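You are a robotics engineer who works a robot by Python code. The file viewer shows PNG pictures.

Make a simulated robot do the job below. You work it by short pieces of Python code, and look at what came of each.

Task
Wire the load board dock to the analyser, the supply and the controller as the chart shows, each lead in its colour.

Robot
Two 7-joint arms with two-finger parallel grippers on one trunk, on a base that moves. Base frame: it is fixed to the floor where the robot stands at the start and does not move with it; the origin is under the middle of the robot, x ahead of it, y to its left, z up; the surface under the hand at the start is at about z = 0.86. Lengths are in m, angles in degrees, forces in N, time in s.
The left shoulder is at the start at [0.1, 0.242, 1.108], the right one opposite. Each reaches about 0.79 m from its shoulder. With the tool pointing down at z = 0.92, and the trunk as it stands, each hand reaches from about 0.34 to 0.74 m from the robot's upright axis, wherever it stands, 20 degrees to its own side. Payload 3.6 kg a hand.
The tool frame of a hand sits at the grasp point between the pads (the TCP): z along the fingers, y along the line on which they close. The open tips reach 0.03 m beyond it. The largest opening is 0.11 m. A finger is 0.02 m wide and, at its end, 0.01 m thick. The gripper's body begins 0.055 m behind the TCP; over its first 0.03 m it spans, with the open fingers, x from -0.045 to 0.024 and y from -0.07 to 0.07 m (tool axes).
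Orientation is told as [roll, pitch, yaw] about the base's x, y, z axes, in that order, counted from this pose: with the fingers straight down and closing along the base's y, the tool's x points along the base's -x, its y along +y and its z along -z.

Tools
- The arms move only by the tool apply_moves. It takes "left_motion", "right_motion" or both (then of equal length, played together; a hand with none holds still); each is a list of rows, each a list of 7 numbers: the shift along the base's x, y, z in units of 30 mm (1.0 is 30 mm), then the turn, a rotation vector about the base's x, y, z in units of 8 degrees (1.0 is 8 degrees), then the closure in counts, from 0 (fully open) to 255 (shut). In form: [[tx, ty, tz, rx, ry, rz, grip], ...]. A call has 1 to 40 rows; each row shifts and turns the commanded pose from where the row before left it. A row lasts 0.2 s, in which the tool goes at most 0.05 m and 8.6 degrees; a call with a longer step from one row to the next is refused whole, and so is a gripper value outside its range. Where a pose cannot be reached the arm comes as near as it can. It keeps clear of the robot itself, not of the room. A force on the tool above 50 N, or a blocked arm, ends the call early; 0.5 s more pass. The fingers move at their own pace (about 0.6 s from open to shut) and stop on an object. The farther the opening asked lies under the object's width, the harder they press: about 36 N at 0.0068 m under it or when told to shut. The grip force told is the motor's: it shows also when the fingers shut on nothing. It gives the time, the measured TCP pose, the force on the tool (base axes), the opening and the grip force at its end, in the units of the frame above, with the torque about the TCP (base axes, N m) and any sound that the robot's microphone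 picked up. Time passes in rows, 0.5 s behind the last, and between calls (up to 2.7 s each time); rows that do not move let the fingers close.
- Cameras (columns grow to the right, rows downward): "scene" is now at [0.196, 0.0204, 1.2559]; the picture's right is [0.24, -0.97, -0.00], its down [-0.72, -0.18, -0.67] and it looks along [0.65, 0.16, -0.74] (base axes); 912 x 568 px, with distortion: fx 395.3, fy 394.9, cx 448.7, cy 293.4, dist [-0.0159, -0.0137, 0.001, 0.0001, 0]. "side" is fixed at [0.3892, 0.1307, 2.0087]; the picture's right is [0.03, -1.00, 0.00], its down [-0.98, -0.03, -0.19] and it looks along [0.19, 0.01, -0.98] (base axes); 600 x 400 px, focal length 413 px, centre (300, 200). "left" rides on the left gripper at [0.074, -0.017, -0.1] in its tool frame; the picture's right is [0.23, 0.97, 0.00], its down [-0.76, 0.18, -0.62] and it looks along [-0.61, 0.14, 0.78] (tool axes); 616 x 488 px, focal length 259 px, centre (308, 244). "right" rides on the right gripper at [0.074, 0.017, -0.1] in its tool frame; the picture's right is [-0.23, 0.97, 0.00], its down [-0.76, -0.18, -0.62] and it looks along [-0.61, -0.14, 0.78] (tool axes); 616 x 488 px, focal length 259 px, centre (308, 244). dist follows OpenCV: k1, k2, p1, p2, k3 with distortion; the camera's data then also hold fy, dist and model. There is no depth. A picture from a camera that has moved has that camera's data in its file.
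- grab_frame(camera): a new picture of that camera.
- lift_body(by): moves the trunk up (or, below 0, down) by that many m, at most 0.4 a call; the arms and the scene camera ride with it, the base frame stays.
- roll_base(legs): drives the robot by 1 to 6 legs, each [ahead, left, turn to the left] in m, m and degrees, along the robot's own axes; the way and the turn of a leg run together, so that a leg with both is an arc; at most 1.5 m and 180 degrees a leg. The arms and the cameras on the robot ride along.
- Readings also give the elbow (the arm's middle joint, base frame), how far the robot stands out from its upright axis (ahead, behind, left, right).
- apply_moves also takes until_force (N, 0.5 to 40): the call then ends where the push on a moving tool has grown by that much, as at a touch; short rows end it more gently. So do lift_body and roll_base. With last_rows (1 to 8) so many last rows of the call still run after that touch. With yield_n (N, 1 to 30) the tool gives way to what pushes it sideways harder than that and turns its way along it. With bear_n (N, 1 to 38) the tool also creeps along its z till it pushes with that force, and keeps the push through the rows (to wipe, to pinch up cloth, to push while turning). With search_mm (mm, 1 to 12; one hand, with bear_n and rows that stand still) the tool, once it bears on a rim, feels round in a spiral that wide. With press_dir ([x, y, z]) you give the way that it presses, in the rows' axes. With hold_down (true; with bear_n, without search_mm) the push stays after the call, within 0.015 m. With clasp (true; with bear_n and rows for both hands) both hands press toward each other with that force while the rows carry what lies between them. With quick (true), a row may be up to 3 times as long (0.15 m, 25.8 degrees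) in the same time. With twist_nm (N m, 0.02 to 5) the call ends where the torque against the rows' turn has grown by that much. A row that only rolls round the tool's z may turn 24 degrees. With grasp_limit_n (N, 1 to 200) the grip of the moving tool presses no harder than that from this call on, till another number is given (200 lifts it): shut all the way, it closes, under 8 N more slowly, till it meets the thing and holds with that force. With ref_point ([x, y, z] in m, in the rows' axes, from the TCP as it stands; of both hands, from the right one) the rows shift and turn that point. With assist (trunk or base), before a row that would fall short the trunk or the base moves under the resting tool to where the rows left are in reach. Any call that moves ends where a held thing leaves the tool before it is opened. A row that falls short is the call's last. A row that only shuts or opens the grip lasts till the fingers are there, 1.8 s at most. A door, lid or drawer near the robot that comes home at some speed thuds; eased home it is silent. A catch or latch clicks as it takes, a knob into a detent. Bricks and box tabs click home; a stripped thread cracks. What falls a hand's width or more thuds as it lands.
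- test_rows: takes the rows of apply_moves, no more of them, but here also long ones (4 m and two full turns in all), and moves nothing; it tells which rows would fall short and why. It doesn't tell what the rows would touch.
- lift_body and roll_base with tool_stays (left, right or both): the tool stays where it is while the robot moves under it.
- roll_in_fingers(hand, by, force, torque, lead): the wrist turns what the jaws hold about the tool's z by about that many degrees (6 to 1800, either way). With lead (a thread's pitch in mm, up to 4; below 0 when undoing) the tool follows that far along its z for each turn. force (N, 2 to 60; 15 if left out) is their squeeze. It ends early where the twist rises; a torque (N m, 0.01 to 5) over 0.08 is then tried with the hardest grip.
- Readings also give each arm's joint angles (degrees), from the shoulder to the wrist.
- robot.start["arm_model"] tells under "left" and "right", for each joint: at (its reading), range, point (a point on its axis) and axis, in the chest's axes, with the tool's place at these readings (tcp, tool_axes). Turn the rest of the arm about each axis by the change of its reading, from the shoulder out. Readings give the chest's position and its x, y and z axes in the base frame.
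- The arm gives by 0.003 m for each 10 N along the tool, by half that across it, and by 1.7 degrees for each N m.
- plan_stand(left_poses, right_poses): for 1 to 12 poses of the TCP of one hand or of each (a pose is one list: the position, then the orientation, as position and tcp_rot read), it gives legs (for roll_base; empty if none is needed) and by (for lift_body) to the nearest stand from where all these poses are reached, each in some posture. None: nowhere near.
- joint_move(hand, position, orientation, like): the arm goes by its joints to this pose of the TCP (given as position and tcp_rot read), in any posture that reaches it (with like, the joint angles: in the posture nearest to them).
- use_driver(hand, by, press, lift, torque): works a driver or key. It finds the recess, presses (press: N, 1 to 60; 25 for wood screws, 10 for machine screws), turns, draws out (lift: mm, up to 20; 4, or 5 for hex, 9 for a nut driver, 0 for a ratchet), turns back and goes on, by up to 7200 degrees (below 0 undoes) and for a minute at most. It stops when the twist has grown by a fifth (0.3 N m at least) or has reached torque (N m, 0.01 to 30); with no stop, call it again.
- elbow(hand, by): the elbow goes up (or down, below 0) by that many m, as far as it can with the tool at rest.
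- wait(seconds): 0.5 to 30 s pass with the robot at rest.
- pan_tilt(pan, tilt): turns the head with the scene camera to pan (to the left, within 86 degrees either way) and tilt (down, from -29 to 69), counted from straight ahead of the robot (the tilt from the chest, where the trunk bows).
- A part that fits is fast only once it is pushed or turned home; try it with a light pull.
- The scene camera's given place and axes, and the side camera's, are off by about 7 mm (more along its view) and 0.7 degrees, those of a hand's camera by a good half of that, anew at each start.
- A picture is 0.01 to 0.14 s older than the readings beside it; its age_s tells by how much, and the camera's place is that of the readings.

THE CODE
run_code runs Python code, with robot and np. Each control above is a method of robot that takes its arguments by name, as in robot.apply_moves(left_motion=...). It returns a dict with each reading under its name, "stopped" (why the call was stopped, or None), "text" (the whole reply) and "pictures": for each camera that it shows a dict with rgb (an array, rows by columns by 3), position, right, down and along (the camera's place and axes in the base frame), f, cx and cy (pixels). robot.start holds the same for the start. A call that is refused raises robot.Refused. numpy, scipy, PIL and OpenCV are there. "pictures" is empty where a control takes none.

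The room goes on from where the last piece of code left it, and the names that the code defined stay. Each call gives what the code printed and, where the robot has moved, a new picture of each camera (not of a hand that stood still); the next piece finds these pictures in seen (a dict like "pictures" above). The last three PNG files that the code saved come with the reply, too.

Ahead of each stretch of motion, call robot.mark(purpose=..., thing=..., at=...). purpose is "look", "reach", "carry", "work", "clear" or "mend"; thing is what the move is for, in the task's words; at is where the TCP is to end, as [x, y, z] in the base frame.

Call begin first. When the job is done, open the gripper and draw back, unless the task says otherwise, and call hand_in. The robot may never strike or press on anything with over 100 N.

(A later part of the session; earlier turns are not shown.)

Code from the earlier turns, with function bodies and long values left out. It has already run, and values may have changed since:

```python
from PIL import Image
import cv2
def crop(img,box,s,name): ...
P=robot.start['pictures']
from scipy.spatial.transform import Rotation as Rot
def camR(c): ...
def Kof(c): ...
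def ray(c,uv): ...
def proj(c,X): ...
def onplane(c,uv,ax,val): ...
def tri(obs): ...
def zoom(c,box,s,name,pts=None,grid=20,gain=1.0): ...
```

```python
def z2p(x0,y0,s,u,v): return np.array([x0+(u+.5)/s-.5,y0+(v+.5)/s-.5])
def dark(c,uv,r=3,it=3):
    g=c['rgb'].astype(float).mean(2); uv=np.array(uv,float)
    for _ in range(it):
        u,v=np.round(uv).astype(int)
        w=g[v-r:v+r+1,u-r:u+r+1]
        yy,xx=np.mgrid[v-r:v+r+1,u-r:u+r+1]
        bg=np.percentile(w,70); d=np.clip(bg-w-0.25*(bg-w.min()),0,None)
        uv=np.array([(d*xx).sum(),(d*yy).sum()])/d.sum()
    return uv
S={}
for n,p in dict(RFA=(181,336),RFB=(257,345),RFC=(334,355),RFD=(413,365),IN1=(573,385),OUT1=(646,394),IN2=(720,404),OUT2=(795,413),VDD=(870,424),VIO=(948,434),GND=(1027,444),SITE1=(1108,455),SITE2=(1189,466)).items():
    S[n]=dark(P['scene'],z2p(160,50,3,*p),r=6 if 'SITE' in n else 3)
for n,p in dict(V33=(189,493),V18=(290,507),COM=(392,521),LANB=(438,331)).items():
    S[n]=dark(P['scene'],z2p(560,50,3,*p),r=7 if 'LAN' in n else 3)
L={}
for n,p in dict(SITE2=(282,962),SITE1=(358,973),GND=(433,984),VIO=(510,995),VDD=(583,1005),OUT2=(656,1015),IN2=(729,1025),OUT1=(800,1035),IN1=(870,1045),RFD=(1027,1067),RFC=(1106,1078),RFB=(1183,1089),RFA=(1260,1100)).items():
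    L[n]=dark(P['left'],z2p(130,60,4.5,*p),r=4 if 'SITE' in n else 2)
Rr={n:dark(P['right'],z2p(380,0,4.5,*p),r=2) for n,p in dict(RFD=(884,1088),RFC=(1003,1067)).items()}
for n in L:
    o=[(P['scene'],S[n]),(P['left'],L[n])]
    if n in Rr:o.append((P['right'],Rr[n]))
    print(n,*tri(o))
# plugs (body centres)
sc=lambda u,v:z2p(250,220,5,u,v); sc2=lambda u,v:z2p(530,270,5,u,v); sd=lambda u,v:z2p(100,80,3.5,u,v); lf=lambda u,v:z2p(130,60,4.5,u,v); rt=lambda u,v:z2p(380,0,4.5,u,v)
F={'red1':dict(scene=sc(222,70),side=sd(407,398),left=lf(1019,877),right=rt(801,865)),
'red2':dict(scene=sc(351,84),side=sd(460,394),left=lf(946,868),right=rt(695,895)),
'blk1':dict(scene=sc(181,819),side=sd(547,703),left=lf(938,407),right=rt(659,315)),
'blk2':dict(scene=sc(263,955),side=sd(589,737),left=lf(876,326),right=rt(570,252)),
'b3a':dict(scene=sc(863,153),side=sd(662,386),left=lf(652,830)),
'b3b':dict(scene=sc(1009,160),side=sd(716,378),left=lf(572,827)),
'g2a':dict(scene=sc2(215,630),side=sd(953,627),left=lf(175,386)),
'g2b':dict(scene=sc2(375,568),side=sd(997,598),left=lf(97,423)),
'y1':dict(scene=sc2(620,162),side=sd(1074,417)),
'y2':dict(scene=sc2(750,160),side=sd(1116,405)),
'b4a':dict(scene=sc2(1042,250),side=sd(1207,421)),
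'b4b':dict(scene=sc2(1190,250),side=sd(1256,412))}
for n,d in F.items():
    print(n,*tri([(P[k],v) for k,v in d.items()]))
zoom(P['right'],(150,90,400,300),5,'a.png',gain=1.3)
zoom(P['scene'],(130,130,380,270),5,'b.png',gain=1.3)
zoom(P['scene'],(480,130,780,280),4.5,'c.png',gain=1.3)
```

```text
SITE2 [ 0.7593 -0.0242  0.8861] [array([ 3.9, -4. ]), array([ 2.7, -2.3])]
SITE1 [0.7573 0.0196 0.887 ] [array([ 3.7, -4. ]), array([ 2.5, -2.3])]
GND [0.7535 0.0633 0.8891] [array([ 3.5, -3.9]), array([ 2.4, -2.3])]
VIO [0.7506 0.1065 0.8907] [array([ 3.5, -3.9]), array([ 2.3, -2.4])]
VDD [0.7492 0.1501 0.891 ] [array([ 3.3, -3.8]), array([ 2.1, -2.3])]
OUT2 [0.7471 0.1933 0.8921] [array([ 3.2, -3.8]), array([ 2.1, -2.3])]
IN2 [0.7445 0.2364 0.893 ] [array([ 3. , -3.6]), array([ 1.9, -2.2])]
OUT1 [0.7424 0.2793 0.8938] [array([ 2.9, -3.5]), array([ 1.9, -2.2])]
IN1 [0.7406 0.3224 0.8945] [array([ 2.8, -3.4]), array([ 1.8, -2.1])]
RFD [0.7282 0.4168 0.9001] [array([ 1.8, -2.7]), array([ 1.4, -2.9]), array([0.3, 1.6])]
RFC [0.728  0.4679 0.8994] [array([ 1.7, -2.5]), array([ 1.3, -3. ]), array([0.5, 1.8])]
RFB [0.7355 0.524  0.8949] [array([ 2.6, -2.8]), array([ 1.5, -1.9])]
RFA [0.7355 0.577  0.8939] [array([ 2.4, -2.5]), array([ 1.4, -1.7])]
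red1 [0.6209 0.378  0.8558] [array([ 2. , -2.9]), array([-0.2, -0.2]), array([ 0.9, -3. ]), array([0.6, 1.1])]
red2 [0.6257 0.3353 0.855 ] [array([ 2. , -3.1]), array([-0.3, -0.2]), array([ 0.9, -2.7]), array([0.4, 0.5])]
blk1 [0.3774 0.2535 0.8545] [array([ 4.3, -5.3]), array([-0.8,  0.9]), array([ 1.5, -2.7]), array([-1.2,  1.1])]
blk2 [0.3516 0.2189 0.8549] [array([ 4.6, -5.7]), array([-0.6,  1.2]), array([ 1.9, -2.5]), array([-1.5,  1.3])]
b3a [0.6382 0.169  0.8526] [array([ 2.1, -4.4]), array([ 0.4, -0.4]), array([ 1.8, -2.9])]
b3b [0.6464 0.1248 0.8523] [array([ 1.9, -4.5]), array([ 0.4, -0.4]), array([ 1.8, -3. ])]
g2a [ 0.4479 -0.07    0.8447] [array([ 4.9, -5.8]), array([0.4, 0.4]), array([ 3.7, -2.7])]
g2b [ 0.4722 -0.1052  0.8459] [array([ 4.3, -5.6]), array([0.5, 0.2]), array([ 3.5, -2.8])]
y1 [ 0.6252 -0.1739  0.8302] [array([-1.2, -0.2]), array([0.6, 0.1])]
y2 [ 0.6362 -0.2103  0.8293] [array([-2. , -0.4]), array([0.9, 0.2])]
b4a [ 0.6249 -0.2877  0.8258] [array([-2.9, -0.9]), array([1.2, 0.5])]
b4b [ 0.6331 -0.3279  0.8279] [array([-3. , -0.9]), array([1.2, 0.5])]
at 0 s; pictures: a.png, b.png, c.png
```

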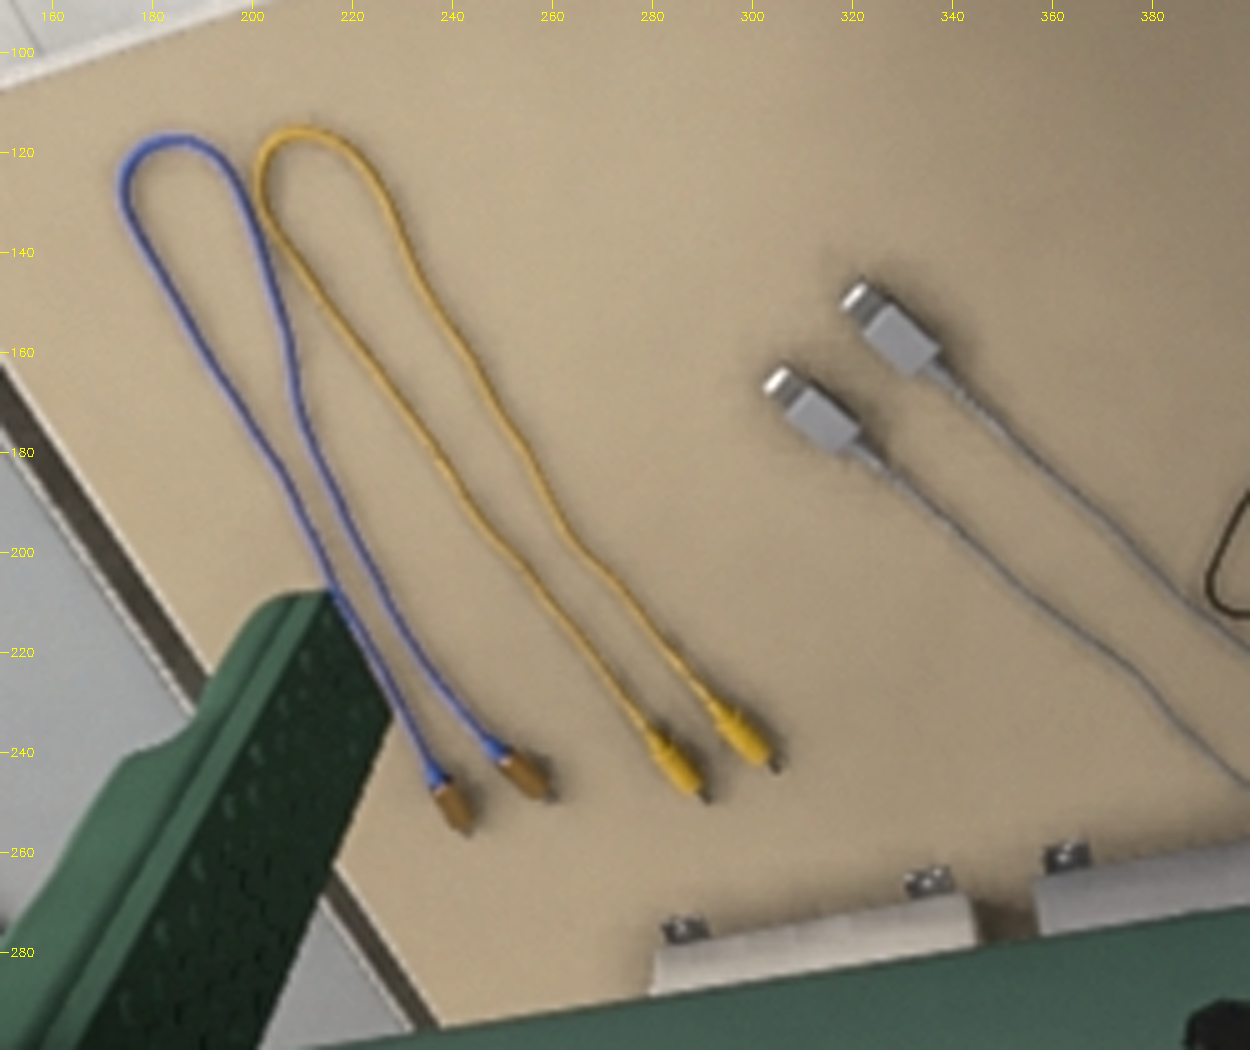

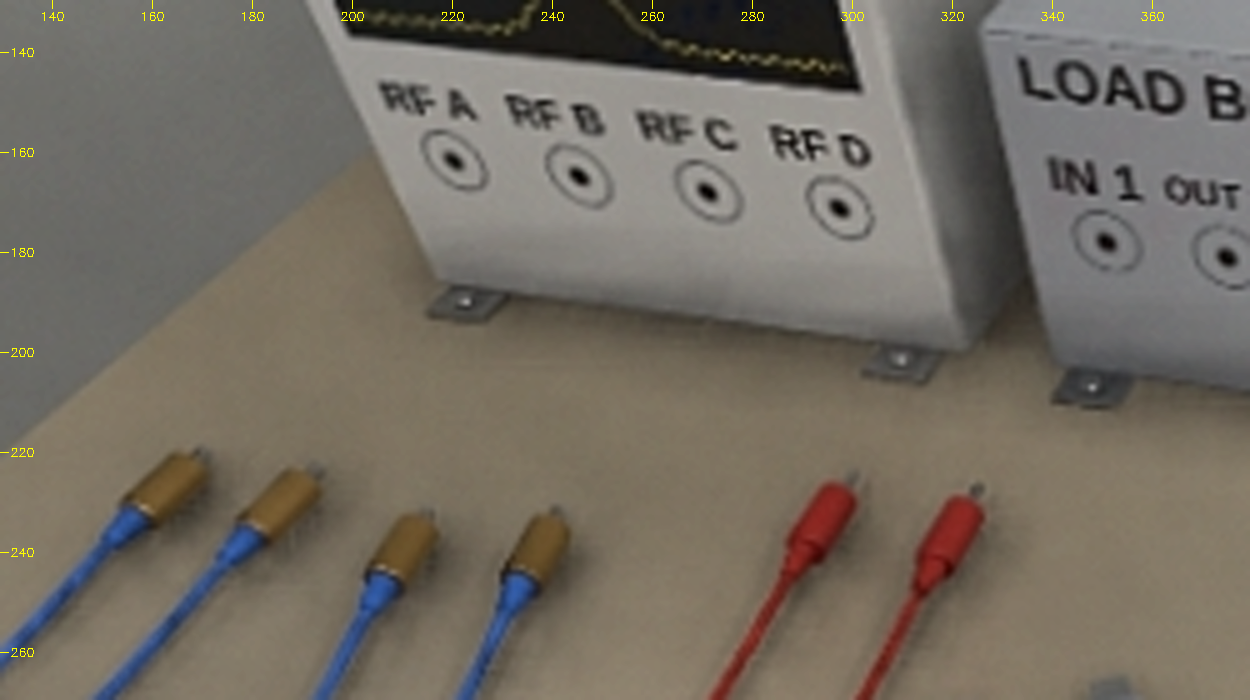

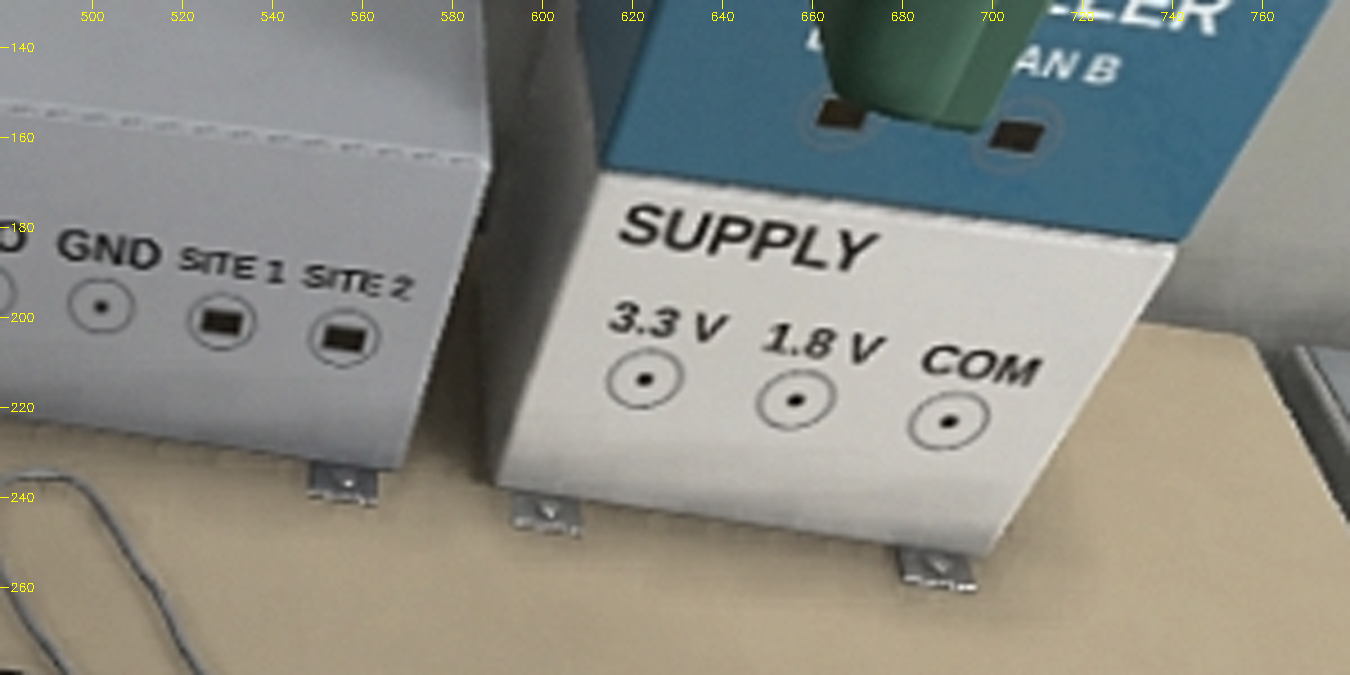

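```python
from scipy.optimize import least_squares
r2=lambda u,v:z2p(150,90,5,u,v); s3=lambda u,v:z2p(130,130,5,u,v); s4=lambda u,v:z2p(480,130,4.5,u,v)
F['g2a']['right']=r2(898,338);F['g2b']['right']=r2(822,419)
F['y1']['right']=r2(744,737);F['y2']['right']=r2(678,768);F['b4a']['right']=r2(524,776);F['b4b']['right']=r2(453,808)
F['b1a']=dict(scene=s3(165,486),side=sd(137,441));F['b1b']=dict(scene=s3(280,504),side=sd(191,438))
F['b2a']=dict(scene=s3(402,549),side=sd(256,452));F['b2b']=dict(scene=s3(537,549),side=sd(308,441),left=lf(1175,858))
F['g1a']=dict(scene=sc(365,316),side=sd(515,507),left=lf(904,722),right=rt(633,727))
F['g1b']=dict(scene=sc(519,286),side=sd(564,481),left=lf(823,739),right=rt(524,792))
F['k1']=dict(scene=s3(465,301),side=sd(183,296))
F['k2']=dict(scene=s3(901,360),side=sd(390,294),left=lf(999,987),right=rt(775,1015))
F['k3']=dict(scene=s3(1092,386),side=sd(476,291),left=lf(888,971),right=rt(621,1043))
F['k4']=dict(scene=s4(346,482),side=sd(903,285),left=lf(294,884),right=r2(1067,856))
F['k5']=dict(scene=s4(548,513),side=sd(987,284),right=r2(930,880))
F['k6']=dict(scene=s4(938,566),side=sd(1146,281),right=r2(686,929))
OBS=[]  # (camname, camdict, point name, uv, sigma)
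def slim(c): return {k:v for k,v in c.items() if k!='rgb'}
for n,d in F.items():
    for k,v in d.items(): OBS.append((k,slim(P[k]),n,np.array(v),0.7))
for n,v in S.items(): OBS.append(('scene',slim(P['scene']),n,v,0.3))
for n,v in L.items(): OBS.append(('left',slim(P['left']),n,v,0.3))
for n,v in Rr.items(): OBS.append(('right',slim(P['right']),n,v,0.3))
OBS.append(('side',slim(P['side']),'LANB',sd(1150,209),0.7))
OBS.append(('side',slim(P['side']),'SITE1',sd(843,254),0.7))
OBS.append(('side',slim(P['side']),'SITE2',sd(896,253),0.7))
CAL={k:np.zeros(6) for k in ['scene','left','right','side']}
def fix(c,name,cal=None):
    e=CAL[name] if cal is None else cal
    R=camR(c); c2=dict(c)
    c2['position']=np.array(c['position'])+R.T@e[3:]
    R2=Rot.from_rotvec(e[:3]).as_matrix()@R
    c2['right'],c2['down'],c2['along']=R2
    return c2
DOCK=['IN1','OUT1','IN2','OUT2','VDD','VIO','GND','SITE1','SITE2'];ANA=['RFA','RFB','RFC','RFD'];SUP=['V33','V18','COM'];CTL=['LANA','LANB']
def fproj(c,R,pos,X):
    Y=R@(X-pos); x,y=Y[0]/Y[2],Y[1]/Y[2]
    d=c.get('dist')
    if d is not None:
        r=x*x+y*y;k=1+d[0]*r+d[1]*r*r
        x,y=x*k+2*d[2]*x*y+d[3]*(r+2*x*x),y*k+d[2]*(r+2*y*y)+2*d[3]*x*y
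    return np.array([c['f']*x+c['cx'],c.get('fy',c['f'])*y+c['cy']])
KNOWN=[] # (name, axis, value, sigma)
PT={}
def BA(verbose=True):
    global PT,GEO
    names=sorted(set(o[2] for o in OBS)-set(DOCK+ANA+SUP+CTL))
    cams=list(CAL)
    x0=[CAL[k] for k in cams]
    g0=GEO.copy()
    for n in names:
        if n not in PT:
            oo=[(fix(o[1],o[0]),o[3]) for o in OBS if o[2]==n]
            PT[n]=tri(oo)[0] if len(oo)>1 else onplane(oo[0][0],oo[0][1],2,0.86)
    x0=np.concatenate(x0+[g0]+[PT[n] for n in names])
    Rs=[camR(o[1]) for o in OBS]
    def unpack(x):
        cal={k:x[6*i:6*i+6] for i,k in enumerate(cams)}
        g=x[24:24+len(g0)]; pts={n:x[24+len(g0)+3*i:27+len(g0)+3*i] for i,n in enumerate(names)}
        u=np.array([np.sin(g[1]),-np.cos(g[1]),0])
        for j,grp in enumerate([DOCK,ANA,SUP,CTL]):
            for i,n in enumerate(grp): pts[n]=g[2+4*j:5+4*j]+u*g[5+4*j]*i
        return cal,g,pts
    def res(x):
        cal,g,pts=unpack(x); r=[]
        E={k:Rot.from_rotvec(cal[k][:3]).as_matrix() for k in cams}
        for o,R in zip(OBS,Rs):
            r.extend((fproj(o[1],E[o[0]]@R,o[1]['position']+R.T@cal[o[0]][3:],pts[o[2]])-o[3])/o[4])
        for k in cams:
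            s=1 if k in('scene','side') else .55
            r.extend(cal[k][:3]/np.radians(.5*s)); r.extend(cal[k][3:]/(np.array([.004,.004,.007])*s))
        for n in names:
            if n[0]=='k': r.append((pts[n][2]-g[0]-0.003)/0.001)
            elif n in F: r.append((pts[n][2]-g[0]-(0.006 if n[:3] in('red','blk') or n[0]=='y' else 0.0075))/0.001)
        nrm=np.array([np.cos(g[1]),np.sin(g[1]),0])
        for n in ['RFA','V33','LANA']: r.append((pts[n]-pts['IN1'])@nrm/0.002)
        r.append((g[17]-0.05)/0.02)
        for n,ax,v,s in KNOWN: r.append(((g[0] if n=='table' else pts[n][ax])-v)/s)
        return np.array(r)
    sol=least_squares(res,x0,x_scale=0.01,loss='soft_l1',f_scale=2)
    cal,GEO,pts=unpack(sol.x); CAL.update(cal); PT.update(pts)
    r=res(sol.x)
    if verbose:
        print('rms',np.sqrt(np.mean(r**2)))
        for k in cams: print(k,np.degrees(cal[k][:3]),cal[k][3:]*1000)
        print('table',GEO[0],'yaw',np.degrees(GEO[1]));print(GEO[2:].reshape(4,4))
        for i,o in enumerate(OBS):
            e=r[2*i:2*i+2]
            if np.abs(e).max()>3: print('  out',i,o[0],o[2],e*o[4])
    return sol
GEO=np.array([0.85,0.03, .73,.32,.9,.042, .72,.57,.9,.05, .75,-.12,.9,.05, .75,-.14,1.0,.05])
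OBS.append(('scene',slim(P['scene']),'LANA',s4(841,115),1.0))
sol=BA()
for n in PT: print(n,PT[n])
```

```text
rms 0.35901980711266857
scene [ 0.0372 -0.2824  0.5605] [ 1.9199 -9.31   -0.7034]
left [-0.5312  0.0762  0.0453] [ 1.6608 -1.9062  4.176 ]
right [ 0.2906 -0.0694  0.0833] [-0.6592  0.4719 -1.3823]
side [ 0.189  -0.0857 -0.674 ] [ 1.561   1.2493 -1.8377]
table 0.8558685685092139 yaw 1.8986003457669203
[[ 0.7197  0.3116  0.9101  0.0413]
 [ 0.712   0.5531  0.9097  0.0487]
 [ 0.7339 -0.1173  0.9104  0.0482]
 [ 0.7347 -0.1413  1.0087  0.0486]]
b1a [0.5781 0.5877 0.8634]
b1b [0.5802 0.5447 0.8633]
b2a [0.5702 0.4916 0.8634]
b2b [0.5807 0.4506 0.8635]
b3a [0.6299 0.1653 0.8632]
b3b [0.6378 0.1219 0.8633]
b4a [ 0.6069 -0.275   0.863 ]
b4b [ 0.6167 -0.3146  0.8632]
blk1 [0.3757 0.2499 0.8618]
blk2 [0.3503 0.2159 0.862 ]
g1a [0.5295 0.28   0.8632]
g1b [0.5504 0.2424 0.8633]
g2a [ 0.4407 -0.0664  0.8634]
g2b [ 0.4651 -0.101   0.8635]
k1 [0.7    0.5632 0.859 ]
k2 [0.7058 0.3921 0.859 ]
k3 [0.7084 0.3218 0.859 ]
k4 [ 0.72   -0.0304  0.8588]
k5 [ 0.7213 -0.1004  0.8589]
k6 [ 0.7271 -0.2308  0.8591]
red1 [0.6167 0.3726 0.8619]
red2 [0.6211 0.3301 0.8619]
y1 [ 0.6103 -0.1681  0.8619]
y2 [ 0.6205 -0.2031  0.8619]
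IN1 [0.7197 0.3116 0.9101]
OUT1 [0.721  0.2703 0.9101]
IN2 [0.7224 0.229  0.9101]
OUT2 [0.7238 0.1877 0.9101]
VDD [0.7251 0.1464 0.9101]
VIO [0.7265 0.105  0.9101]
GND [0.7279 0.0637 0.9101]
SITE1 [0.7292 0.0224 0.9101]
SITE2 [ 0.7306 -0.0189  0.9101]
RFA [0.712  0.5531 0.9097]
RFB [0.7136 0.5044 0.9097]
RFC [0.7153 0.4558 0.9097]
RFD [0.7169 0.4071 0.9097]
V33 [ 0.7339 -0.1173  0.9104]
V18 [ 0.7355 -0.1655  0.9104]
COM [ 0.7371 -0.2136  0.9104]
LANA [ 0.7347 -0.1413  1.0087]
LANB [ 0.7363 -0.1899  1.0087]
at 0 s; pictures: none, as the robot has not moved
```

```python
def projN(c,X):
    Y=(X-c['position'])@camR(c).T; x=Y[...,0]/Y[...,2]; y=Y[...,1]/Y[...,2]
    d=c.get('dist')
    if d is not None:
        r=x*x+y*y;k=1+d[0]*r+d[1]*r*r
        x,y=x*k+2*d[2]*x*y+d[3]*(r+2*x*x),y*k+d[2]*(r+2*y*y)+2*d[3]*x*y
    u=c['f']*x+c['cx'];v=c.get('fy',c['f'])*y+c['cy']
    u=np.where(Y[...,2]>0,u,-1)
    return np.stack([u,v],-1)
def ortho(c,xr,yr,z,res,name,gain=1.4,step=0.05,pts=None):
    xs=np.arange(xr[1],xr[0],-res);ys=np.arange(yr[1],yr[0],-res)
    X=np.stack(np.broadcast_arrays(xs[:,None],ys[None,:],z),-1)
    uv=projN(c,X).astype(np.float32)
    im=cv2.remap(c['rgb'],uv[...,0],uv[...,1],cv2.INTER_CUBIC)
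    im=np.clip(im.astype(float)*gain,0,255).astype(np.uint8)
    for x in np.arange(np.ceil(xr[0]/step)*step,xr[1],step):
        a=int(round((xr[1]-x)/res));cv2.line(im,(0,a),(10,a),(255,255,0),1);cv2.putText(im,'%.2f'%x,(12,a+4),0,.4,(255,255,0),1)
        for y in np.arange(np.ceil(yr[0]/step)*step,yr[1],step):
            b=int(round((yr[1]-y)/res));cv2.circle(im,(b,a),1,(255,255,255),-1)
    for y in np.arange(np.ceil(yr[0]/step)*step,yr[1],step):
        a=int(round((yr[1]-y)/res));cv2.line(im,(a,0),(a,10),(255,255,0),1);cv2.putText(im,'%.2f'%y,(a-15,22),0,.4,(255,255,0),1)
    if pts is not None:
        for p in pts: cv2.drawMarker(im,(int(round((yr[1]-p[1])/res)),int(round((xr[1]-p[0])/res))),(0,255,0),cv2.MARKER_CROSS,9,1)
    if name: Image.fromarray(im).save(name)
    return im
cs=fix(P['scene'],'scene');cd=fix(P['side'],'side')
ortho(cs,(0.22,0.78),(-0.45,0.70),0.858,0.0008,'a.png')
ortho(cs,(0.30,0.42),(0.16,0.30),0.862,0.0001*1.25,'b.png',step=0.01)
ortho(cd,(0.22,0.78),(-0.45,0.70),0.858,0.0008,'c.png',gain=1.2)
nrm=np.array([np.cos(GEO[1]),np.sin(GEO[1]),0])
def onpanel(c,uv,ref):
    o,v=ray(c,uv); return o+v*((PT[ref]-o)@nrm)/(v@nrm)
for n,p,ref in [('dockTL',z2p(160,50,3,499,258),'IN1'),('dockTR',z2p(160,50,3,1287,348),'IN1'),('anaTL',z2p(160,50,3,46,129),'RFA'),('anaTR',z2p(160,50,3,414,161),'RFA'),('ctlTR',z2p(560,50,3,656,221),'V33'),('supTL',s4(603,170),'V33'),('supTR',s4(1175,243),'V33')]:
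    print(n,onpanel(cs,p,ref))
```

```text
dockTL [0.7187 0.3395 0.9793]
dockTR [ 0.7316 -0.049   0.9802]
anaTL [0.7111 0.5811 1.0245]
anaTR [0.718  0.3735 1.0246]
ctlTR [ 0.7382 -0.2481  1.0654]
supTL [ 0.7327 -0.082   0.9822]
supTR [ 0.7382 -0.2468  0.9826]
at 0 s; pictures: a.png, b.png, c.png
```

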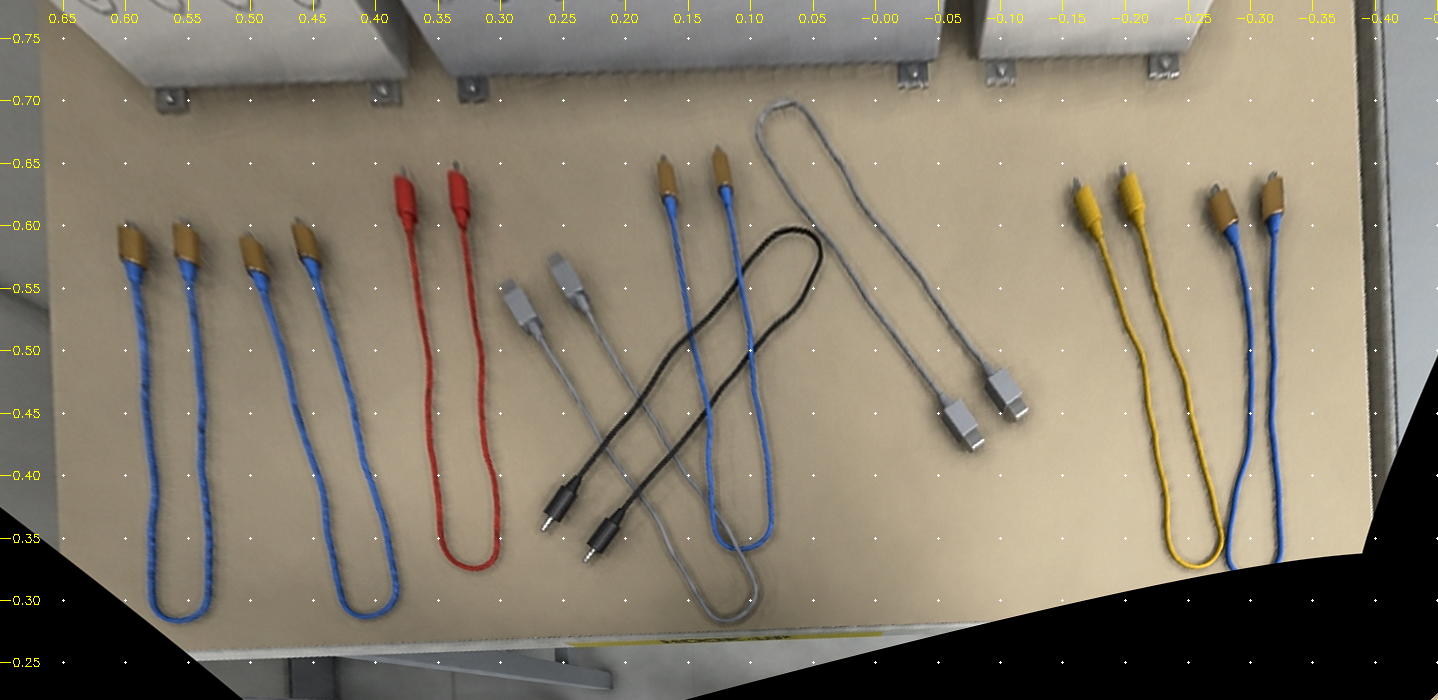

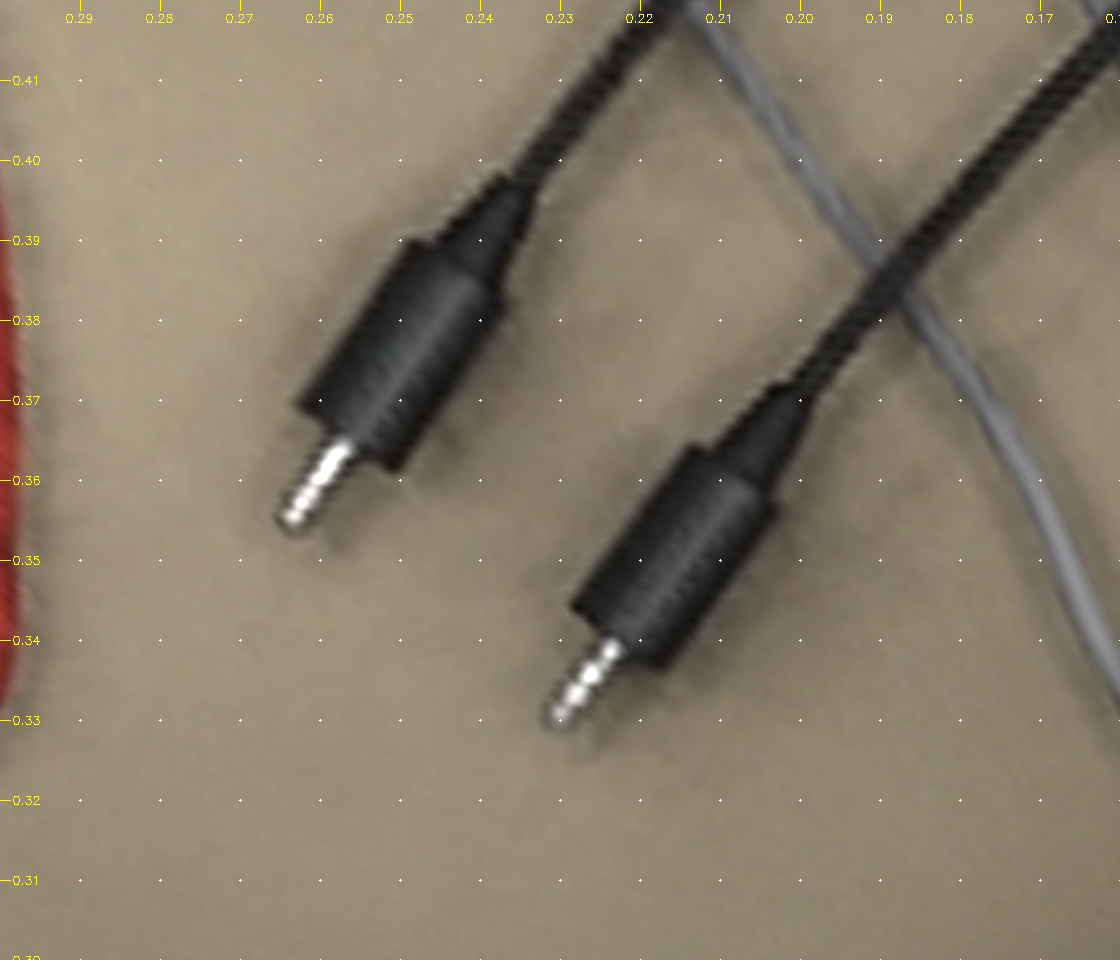

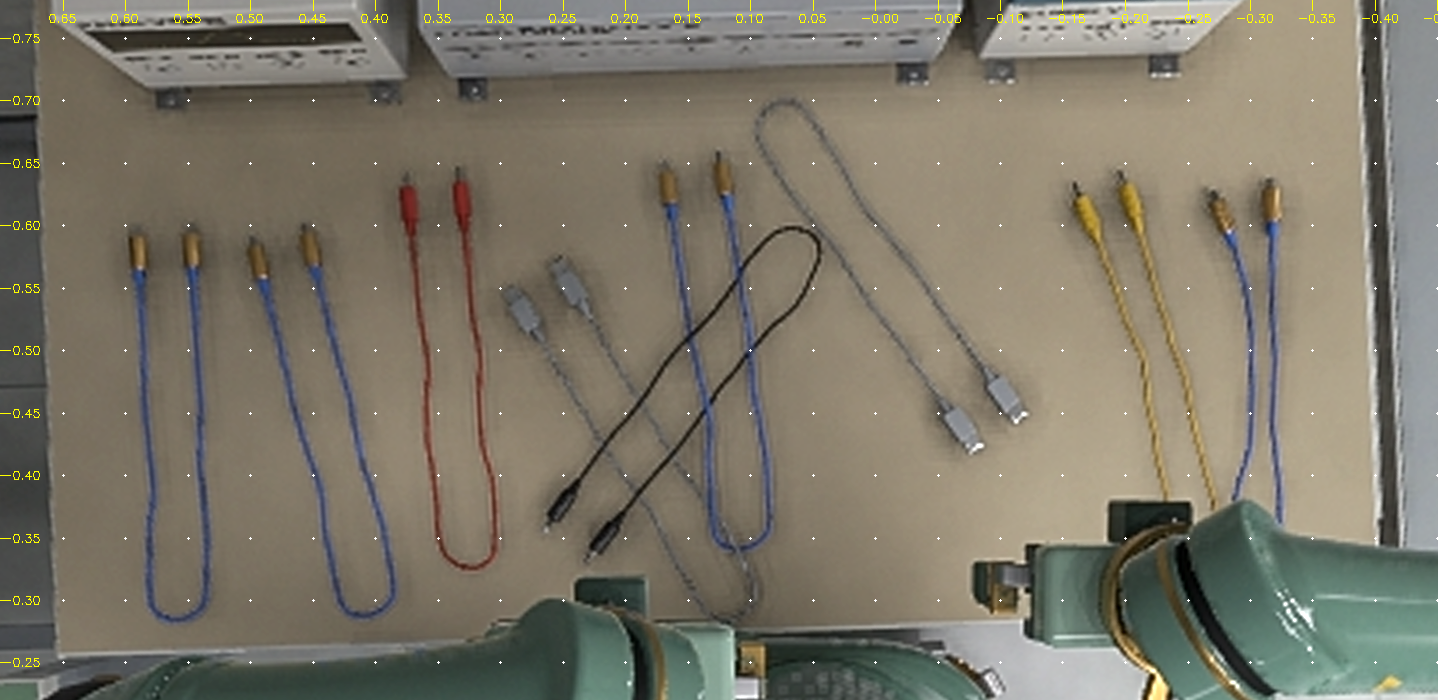

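```python
zoom(P['side'],(0,200,600,400),2.4,'a.png',gain=1.3,grid=50)
zoom(P['left'],(150,0,616,250),3,'b.png',gain=1.3,grid=50)
zoom(P['right'],(100,0,500,260),3,'c.png',gain=1.3,grid=50)
AM=robot.start['arm_model']
R0=np.diag([-1.,1,-1])
def Rtool(rpy): return Rot.from_euler('xyz',rpy,degrees=True).as_matrix()@R0
def rpy(R): return Rot.from_matrix(R@R0.T).as_euler('xyz',degrees=True)
def fk(h,q,full=False):
    m=AM[h];R=np.eye(3);t=np.zeros(3);pts=[];axs=[]
    for i in range(7):
        a=np.array(m['axis'][i]);a=a/np.linalg.norm(a);p=np.array(m['point'][i])
        pts.append(R@p+t);axs.append(R@a)
        Ri=Rot.from_rotvec(a*np.radians(q[i]-m['at'][i])).as_matrix()
        t=R@(p-Ri@p)+t;R=R@Ri
    p=R@np.array(m['tcp'])+t;Rt=R@np.array(m['tool_axes']).T
    return (p,Rt,np.array(pts),np.array(axs)) if full else (p,Rt)
st=robot.start
Cp=np.array(st['chest position']);CR=np.array(st['chest axes']).T
for h in ['left','right']:
    p,R,pts,axs=fk(h,st[h+'_joint angles'],True);print(Cp+CR@p,rpy(CR@R));print((CR@pts.T).T+Cp)
def grip_R(head,tilt=30): return Rtool([0,-tilt,head])
print(grip_R(0))
def pose(p,head,tilt=30): return list(map(float,p))+[0,-tilt,head]
print(robot.plan_stand(left_poses=[pose([0.68,0.553,0.93],2),pose([0.70,0.146,0.93],2)],right_poses=[pose([0.705,-0.214,0.93],2),pose([0.70,0.105,0.93],2)]))
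print(robot.plan_stand(left_poses=[pose([0.68,0.553,0.93],2),pose([0.70,0.188,0.93],2)],right_poses=[pose([0.705,-0.214,0.93],2),pose([0.685,0.407,0.93],2),pose([0.6,-0.315,0.885],0)]))
print(robot.plan_stand(left_poses=[pose([0.68,0.456,0.93],2),pose([0.59,-0.28,0.885],20)]))
```

```text
[0.3016 0.1749 1.2697] [-0.0583  0.0554  0.099 ]
[[0.0995 0.1752 1.1075]
 [0.0995 0.2433 1.1075]
 [0.1416 0.3035 1.1654]
 [0.2475 0.4217 1.3183]
 [0.2748 0.3511 1.3785]
 [0.3017 0.175  1.4597]
 [0.3016 0.175  1.4047]]
[ 0.3376 -0.081   1.2361] [-0.025   0.0261 -0.0379]
[[ 0.0995 -0.1721  1.1075]
 [ 0.0995 -0.2402  1.1075]
 [ 0.1589 -0.2803  1.1675]
 [ 0.3027 -0.3481  1.3201]
 [ 0.3268 -0.2677  1.3681]
 [ 0.3377 -0.081   1.426 ]
 [ 0.3376 -0.081   1.3711]]
[[-0.866  0.     0.5  ]
 [ 0.     1.     0.   ]
 [-0.5    0.    -0.866]]
{'stopped': None, 'text': 'legs: [[0.15, 0.075, 0.0]]\nby: 0.1', 'legs': [[0.15, 0.075, 0.0]], 'by': 0.1, 'pictures': {}}
{'stopped': None, 'text': 'legs: [[0.15, 0.225, 0.0], [0.0, 0.0, 15.0]]\nby: 0.1', 'legs': [[0.15, 0.225, 0.0], [0.0, 0.0, 15.0]], 'by': 0.1, 'pictures': {}}
{'stopped': None, 'text': 'legs: [[0.075, -0.075, 0.0], [0.0, 0.0, -30.0]]\nby: 0.0', 'legs': [[0.075, -0.075, 0.0], [0.0, 0.0, -30.0]], 'by': 0.0, 'pictures': {}}
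at 0 s; pictures: scene, side, a.png, b.png, c.png
```

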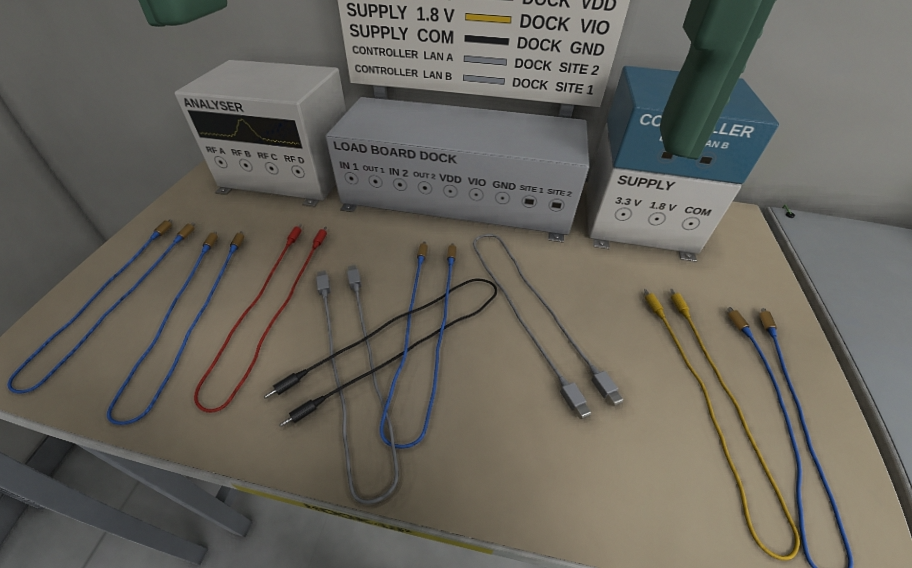

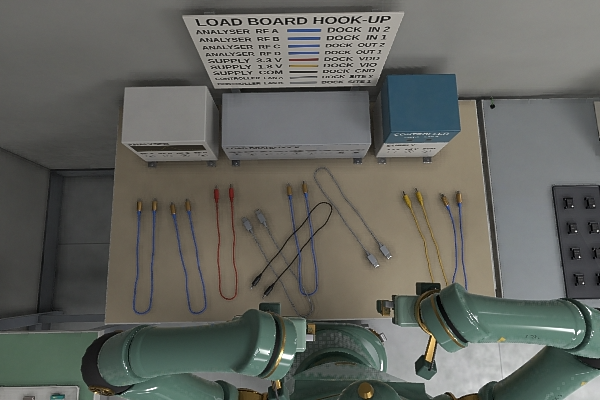

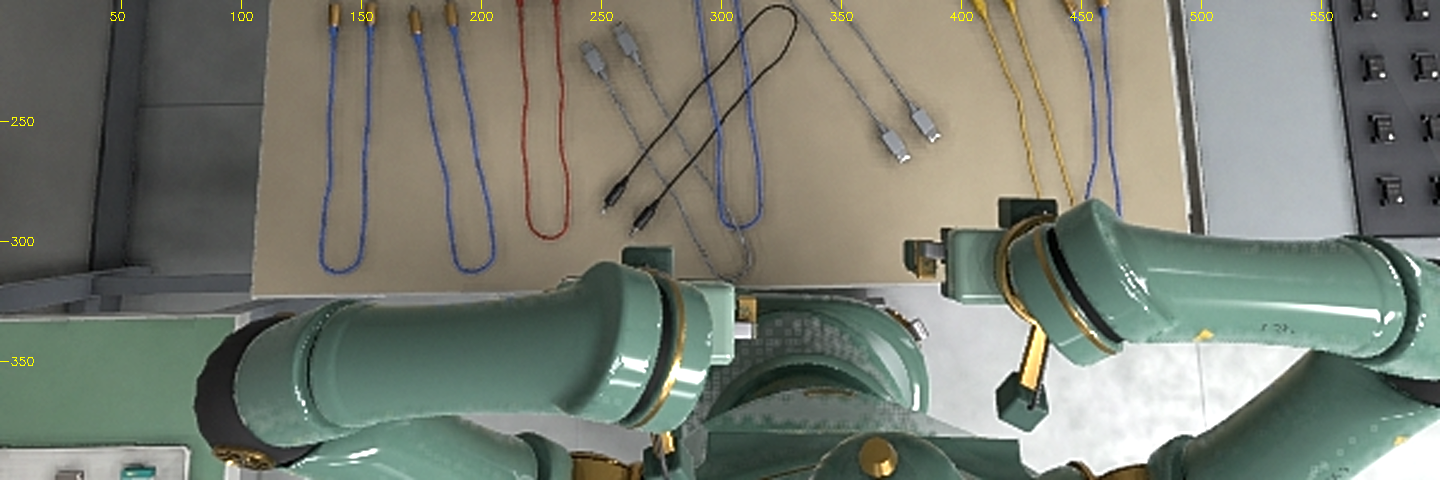

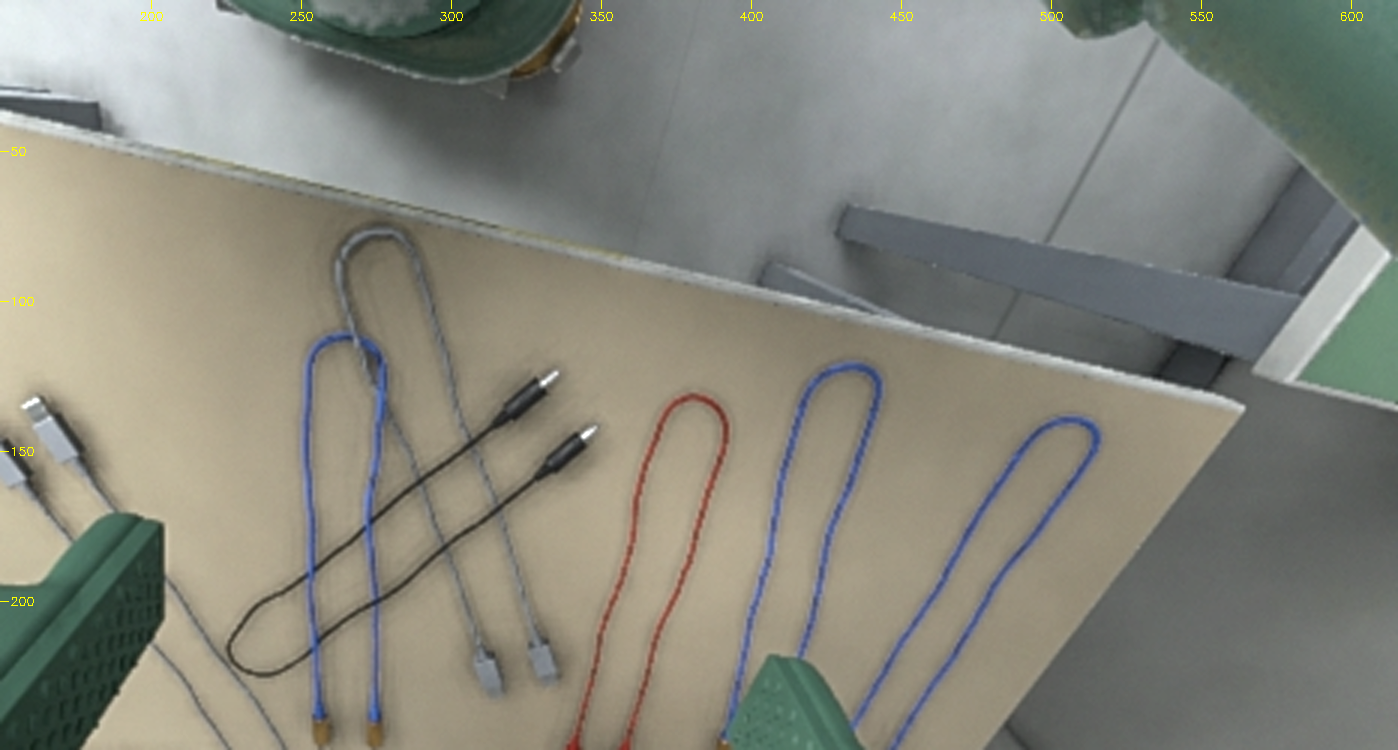

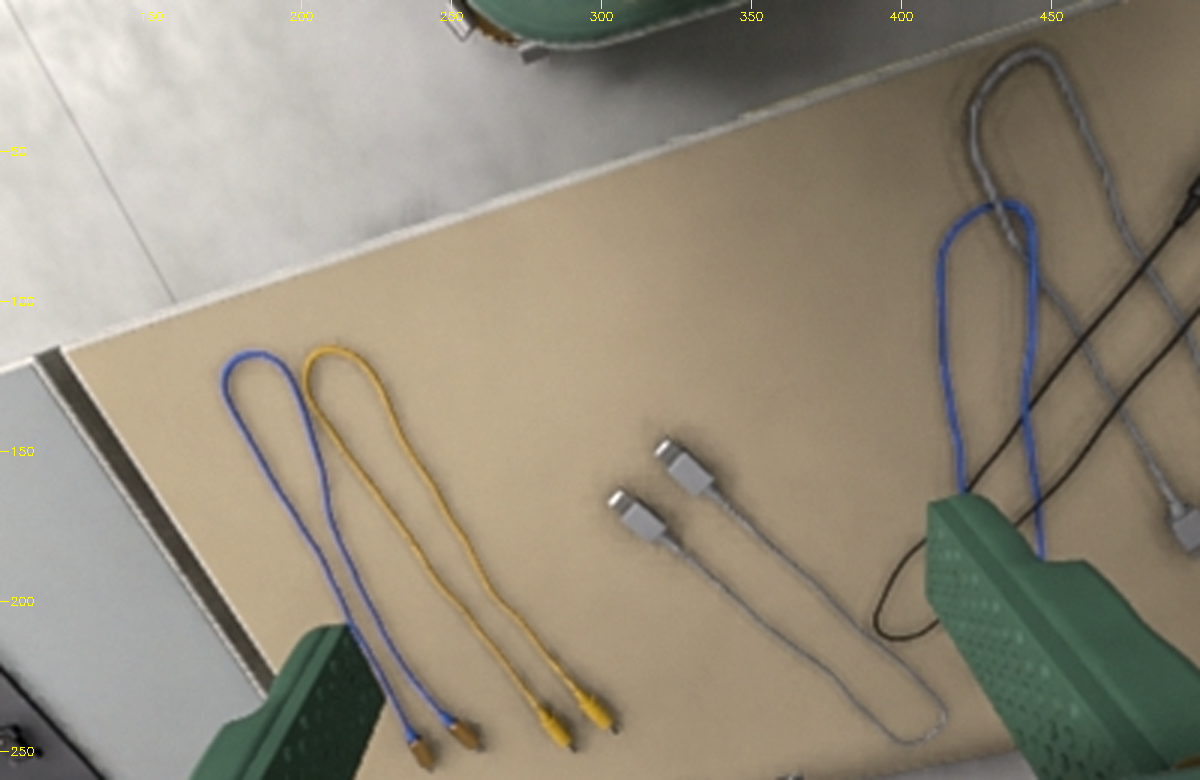

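```python
def rows_to(p0,Ra,wps,grip,vmax=0.05,amax=8.0):
    rows=[]
    for p1,Rb in wps:
        rv=np.degrees(Rot.from_matrix(Rb@Ra.T).as_rotvec());d=np.array(p1)-p0
        n=int(max(1,np.ceil(np.linalg.norm(d)/vmax),np.ceil(np.linalg.norm(rv)/amax)))
        rows+= [list(d/n/0.03)+list(rv/n/8)+[grip]]*n
        p0=np.array(p1);Ra=Rb
    return [[float(v) for v in r] for r in rows]
def test(h,wps,s=None):
    s=s or st
    rows=rows_to(np.array(s[h+'_position']),Rtool(s[h+'_tcp_rot']),wps,0,vmax=0.06,amax=15)
    try: return robot.test_rows(**{h+'_motion':rows})['text']
    except robot.Refused as e: return 'REF '+str(e)
for h,p,hd in [('left',[0.68,0.553,0.93],2),('left',[0.69,0.188,0.93],2),('left',[0.70,0.0,0.93],2),('left',[0.70,-0.12,0.93],2),('right',[0.705,-0.214,0.93],2),('right',[0.70,0.064,0.93],2),('right',[0.70,0.105,0.93],2),('right',[0.69,0.188,0.93],2),('right',[0.70,-0.19,1.03],2),('right',[0.6,0.33,0.885],2),('right',[0.53,0.235,0.885],30),('left',[0.39,0.24,0.885],147),('right',[0.455,-0.058,0.885],-148)]:
    print(h,p,hd,'\n   ',test(h,[(p,grip_R(hd))]).replace('\n',' | '))
```

```text
left [0.68, 0.553, 0.93] 2 
    left hand would fall short: row 6, 7, 8, 9, 10, 11 (row 6: joint 1, 7 at its end (1 is at the shoulder); short by 0.026 m and 1.0 degrees; another posture of the arm reaches the last pose; with assist the robot looks for a place from which the rows are in reach)
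left [0.69, 0.188, 0.93] 2 
    every row is in reach
left [0.7, 0.0, 0.93] 2 
    every row is in reach
left [0.7, -0.12, 0.93] 2 
    left hand would fall short: row 11 (row 11: joint 2 at its end (1 is at the shoulder); short by 0.036 m and 1.0 degrees; the last pose is in reach with the trunk moved by -0.1 m; with assist the robot looks for a place from which the rows are in reach)
right [0.705, -0.214, 0.93] 2 
    every row is in reach
right [0.7, 0.064, 0.93] 2 
    every row is in reach
right [0.7, 0.105, 0.93] 2 
    right hand would fall short: row 9 (row 9: joint 2 at its end (1 is at the shoulder); short by 0.011 m and 0.0 degrees; the last pose is in reach with the trunk moved by -0.05 m; with assist the robot looks for a place from which the rows are in reach)
right [0.69, 0.188, 0.93] 2 
    right hand would fall short: row 8, 9 (row 8: joint 2 at its end (1 is at the shoulder); short by 0.033 m and 2.0 degrees; no clear posture reaches the last pose from here; it does with the base 0.071 m ahead and 0.071 to the left; with assist the robot looks for a place from which the rows are in reach)
right [0.7, -0.19, 1.03] 2 
    every row is in reach
right [0.6, 0.33, 0.885] 2 
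    right hand would fall short: row 8, 9, 10, 11 (row 8: joint 2 at its end (1 is at the shoulder); short by 0.042 m and 2.0 degrees; no clear posture reaches the last pose from here; it does with the base 0.141 m ahead and 0.141 to the left; with assist the robot looks for a place from which the rows are in reach)
right [0.53, 0.235, 0.885] 30 
    every row is in reach
left [0.39, 0.24, 0.885] 147 
    every row is in reach
right [0.455, -0.058, 0.885] -148 
    every row is in reach
at 0 s; pictures: scene, side
```

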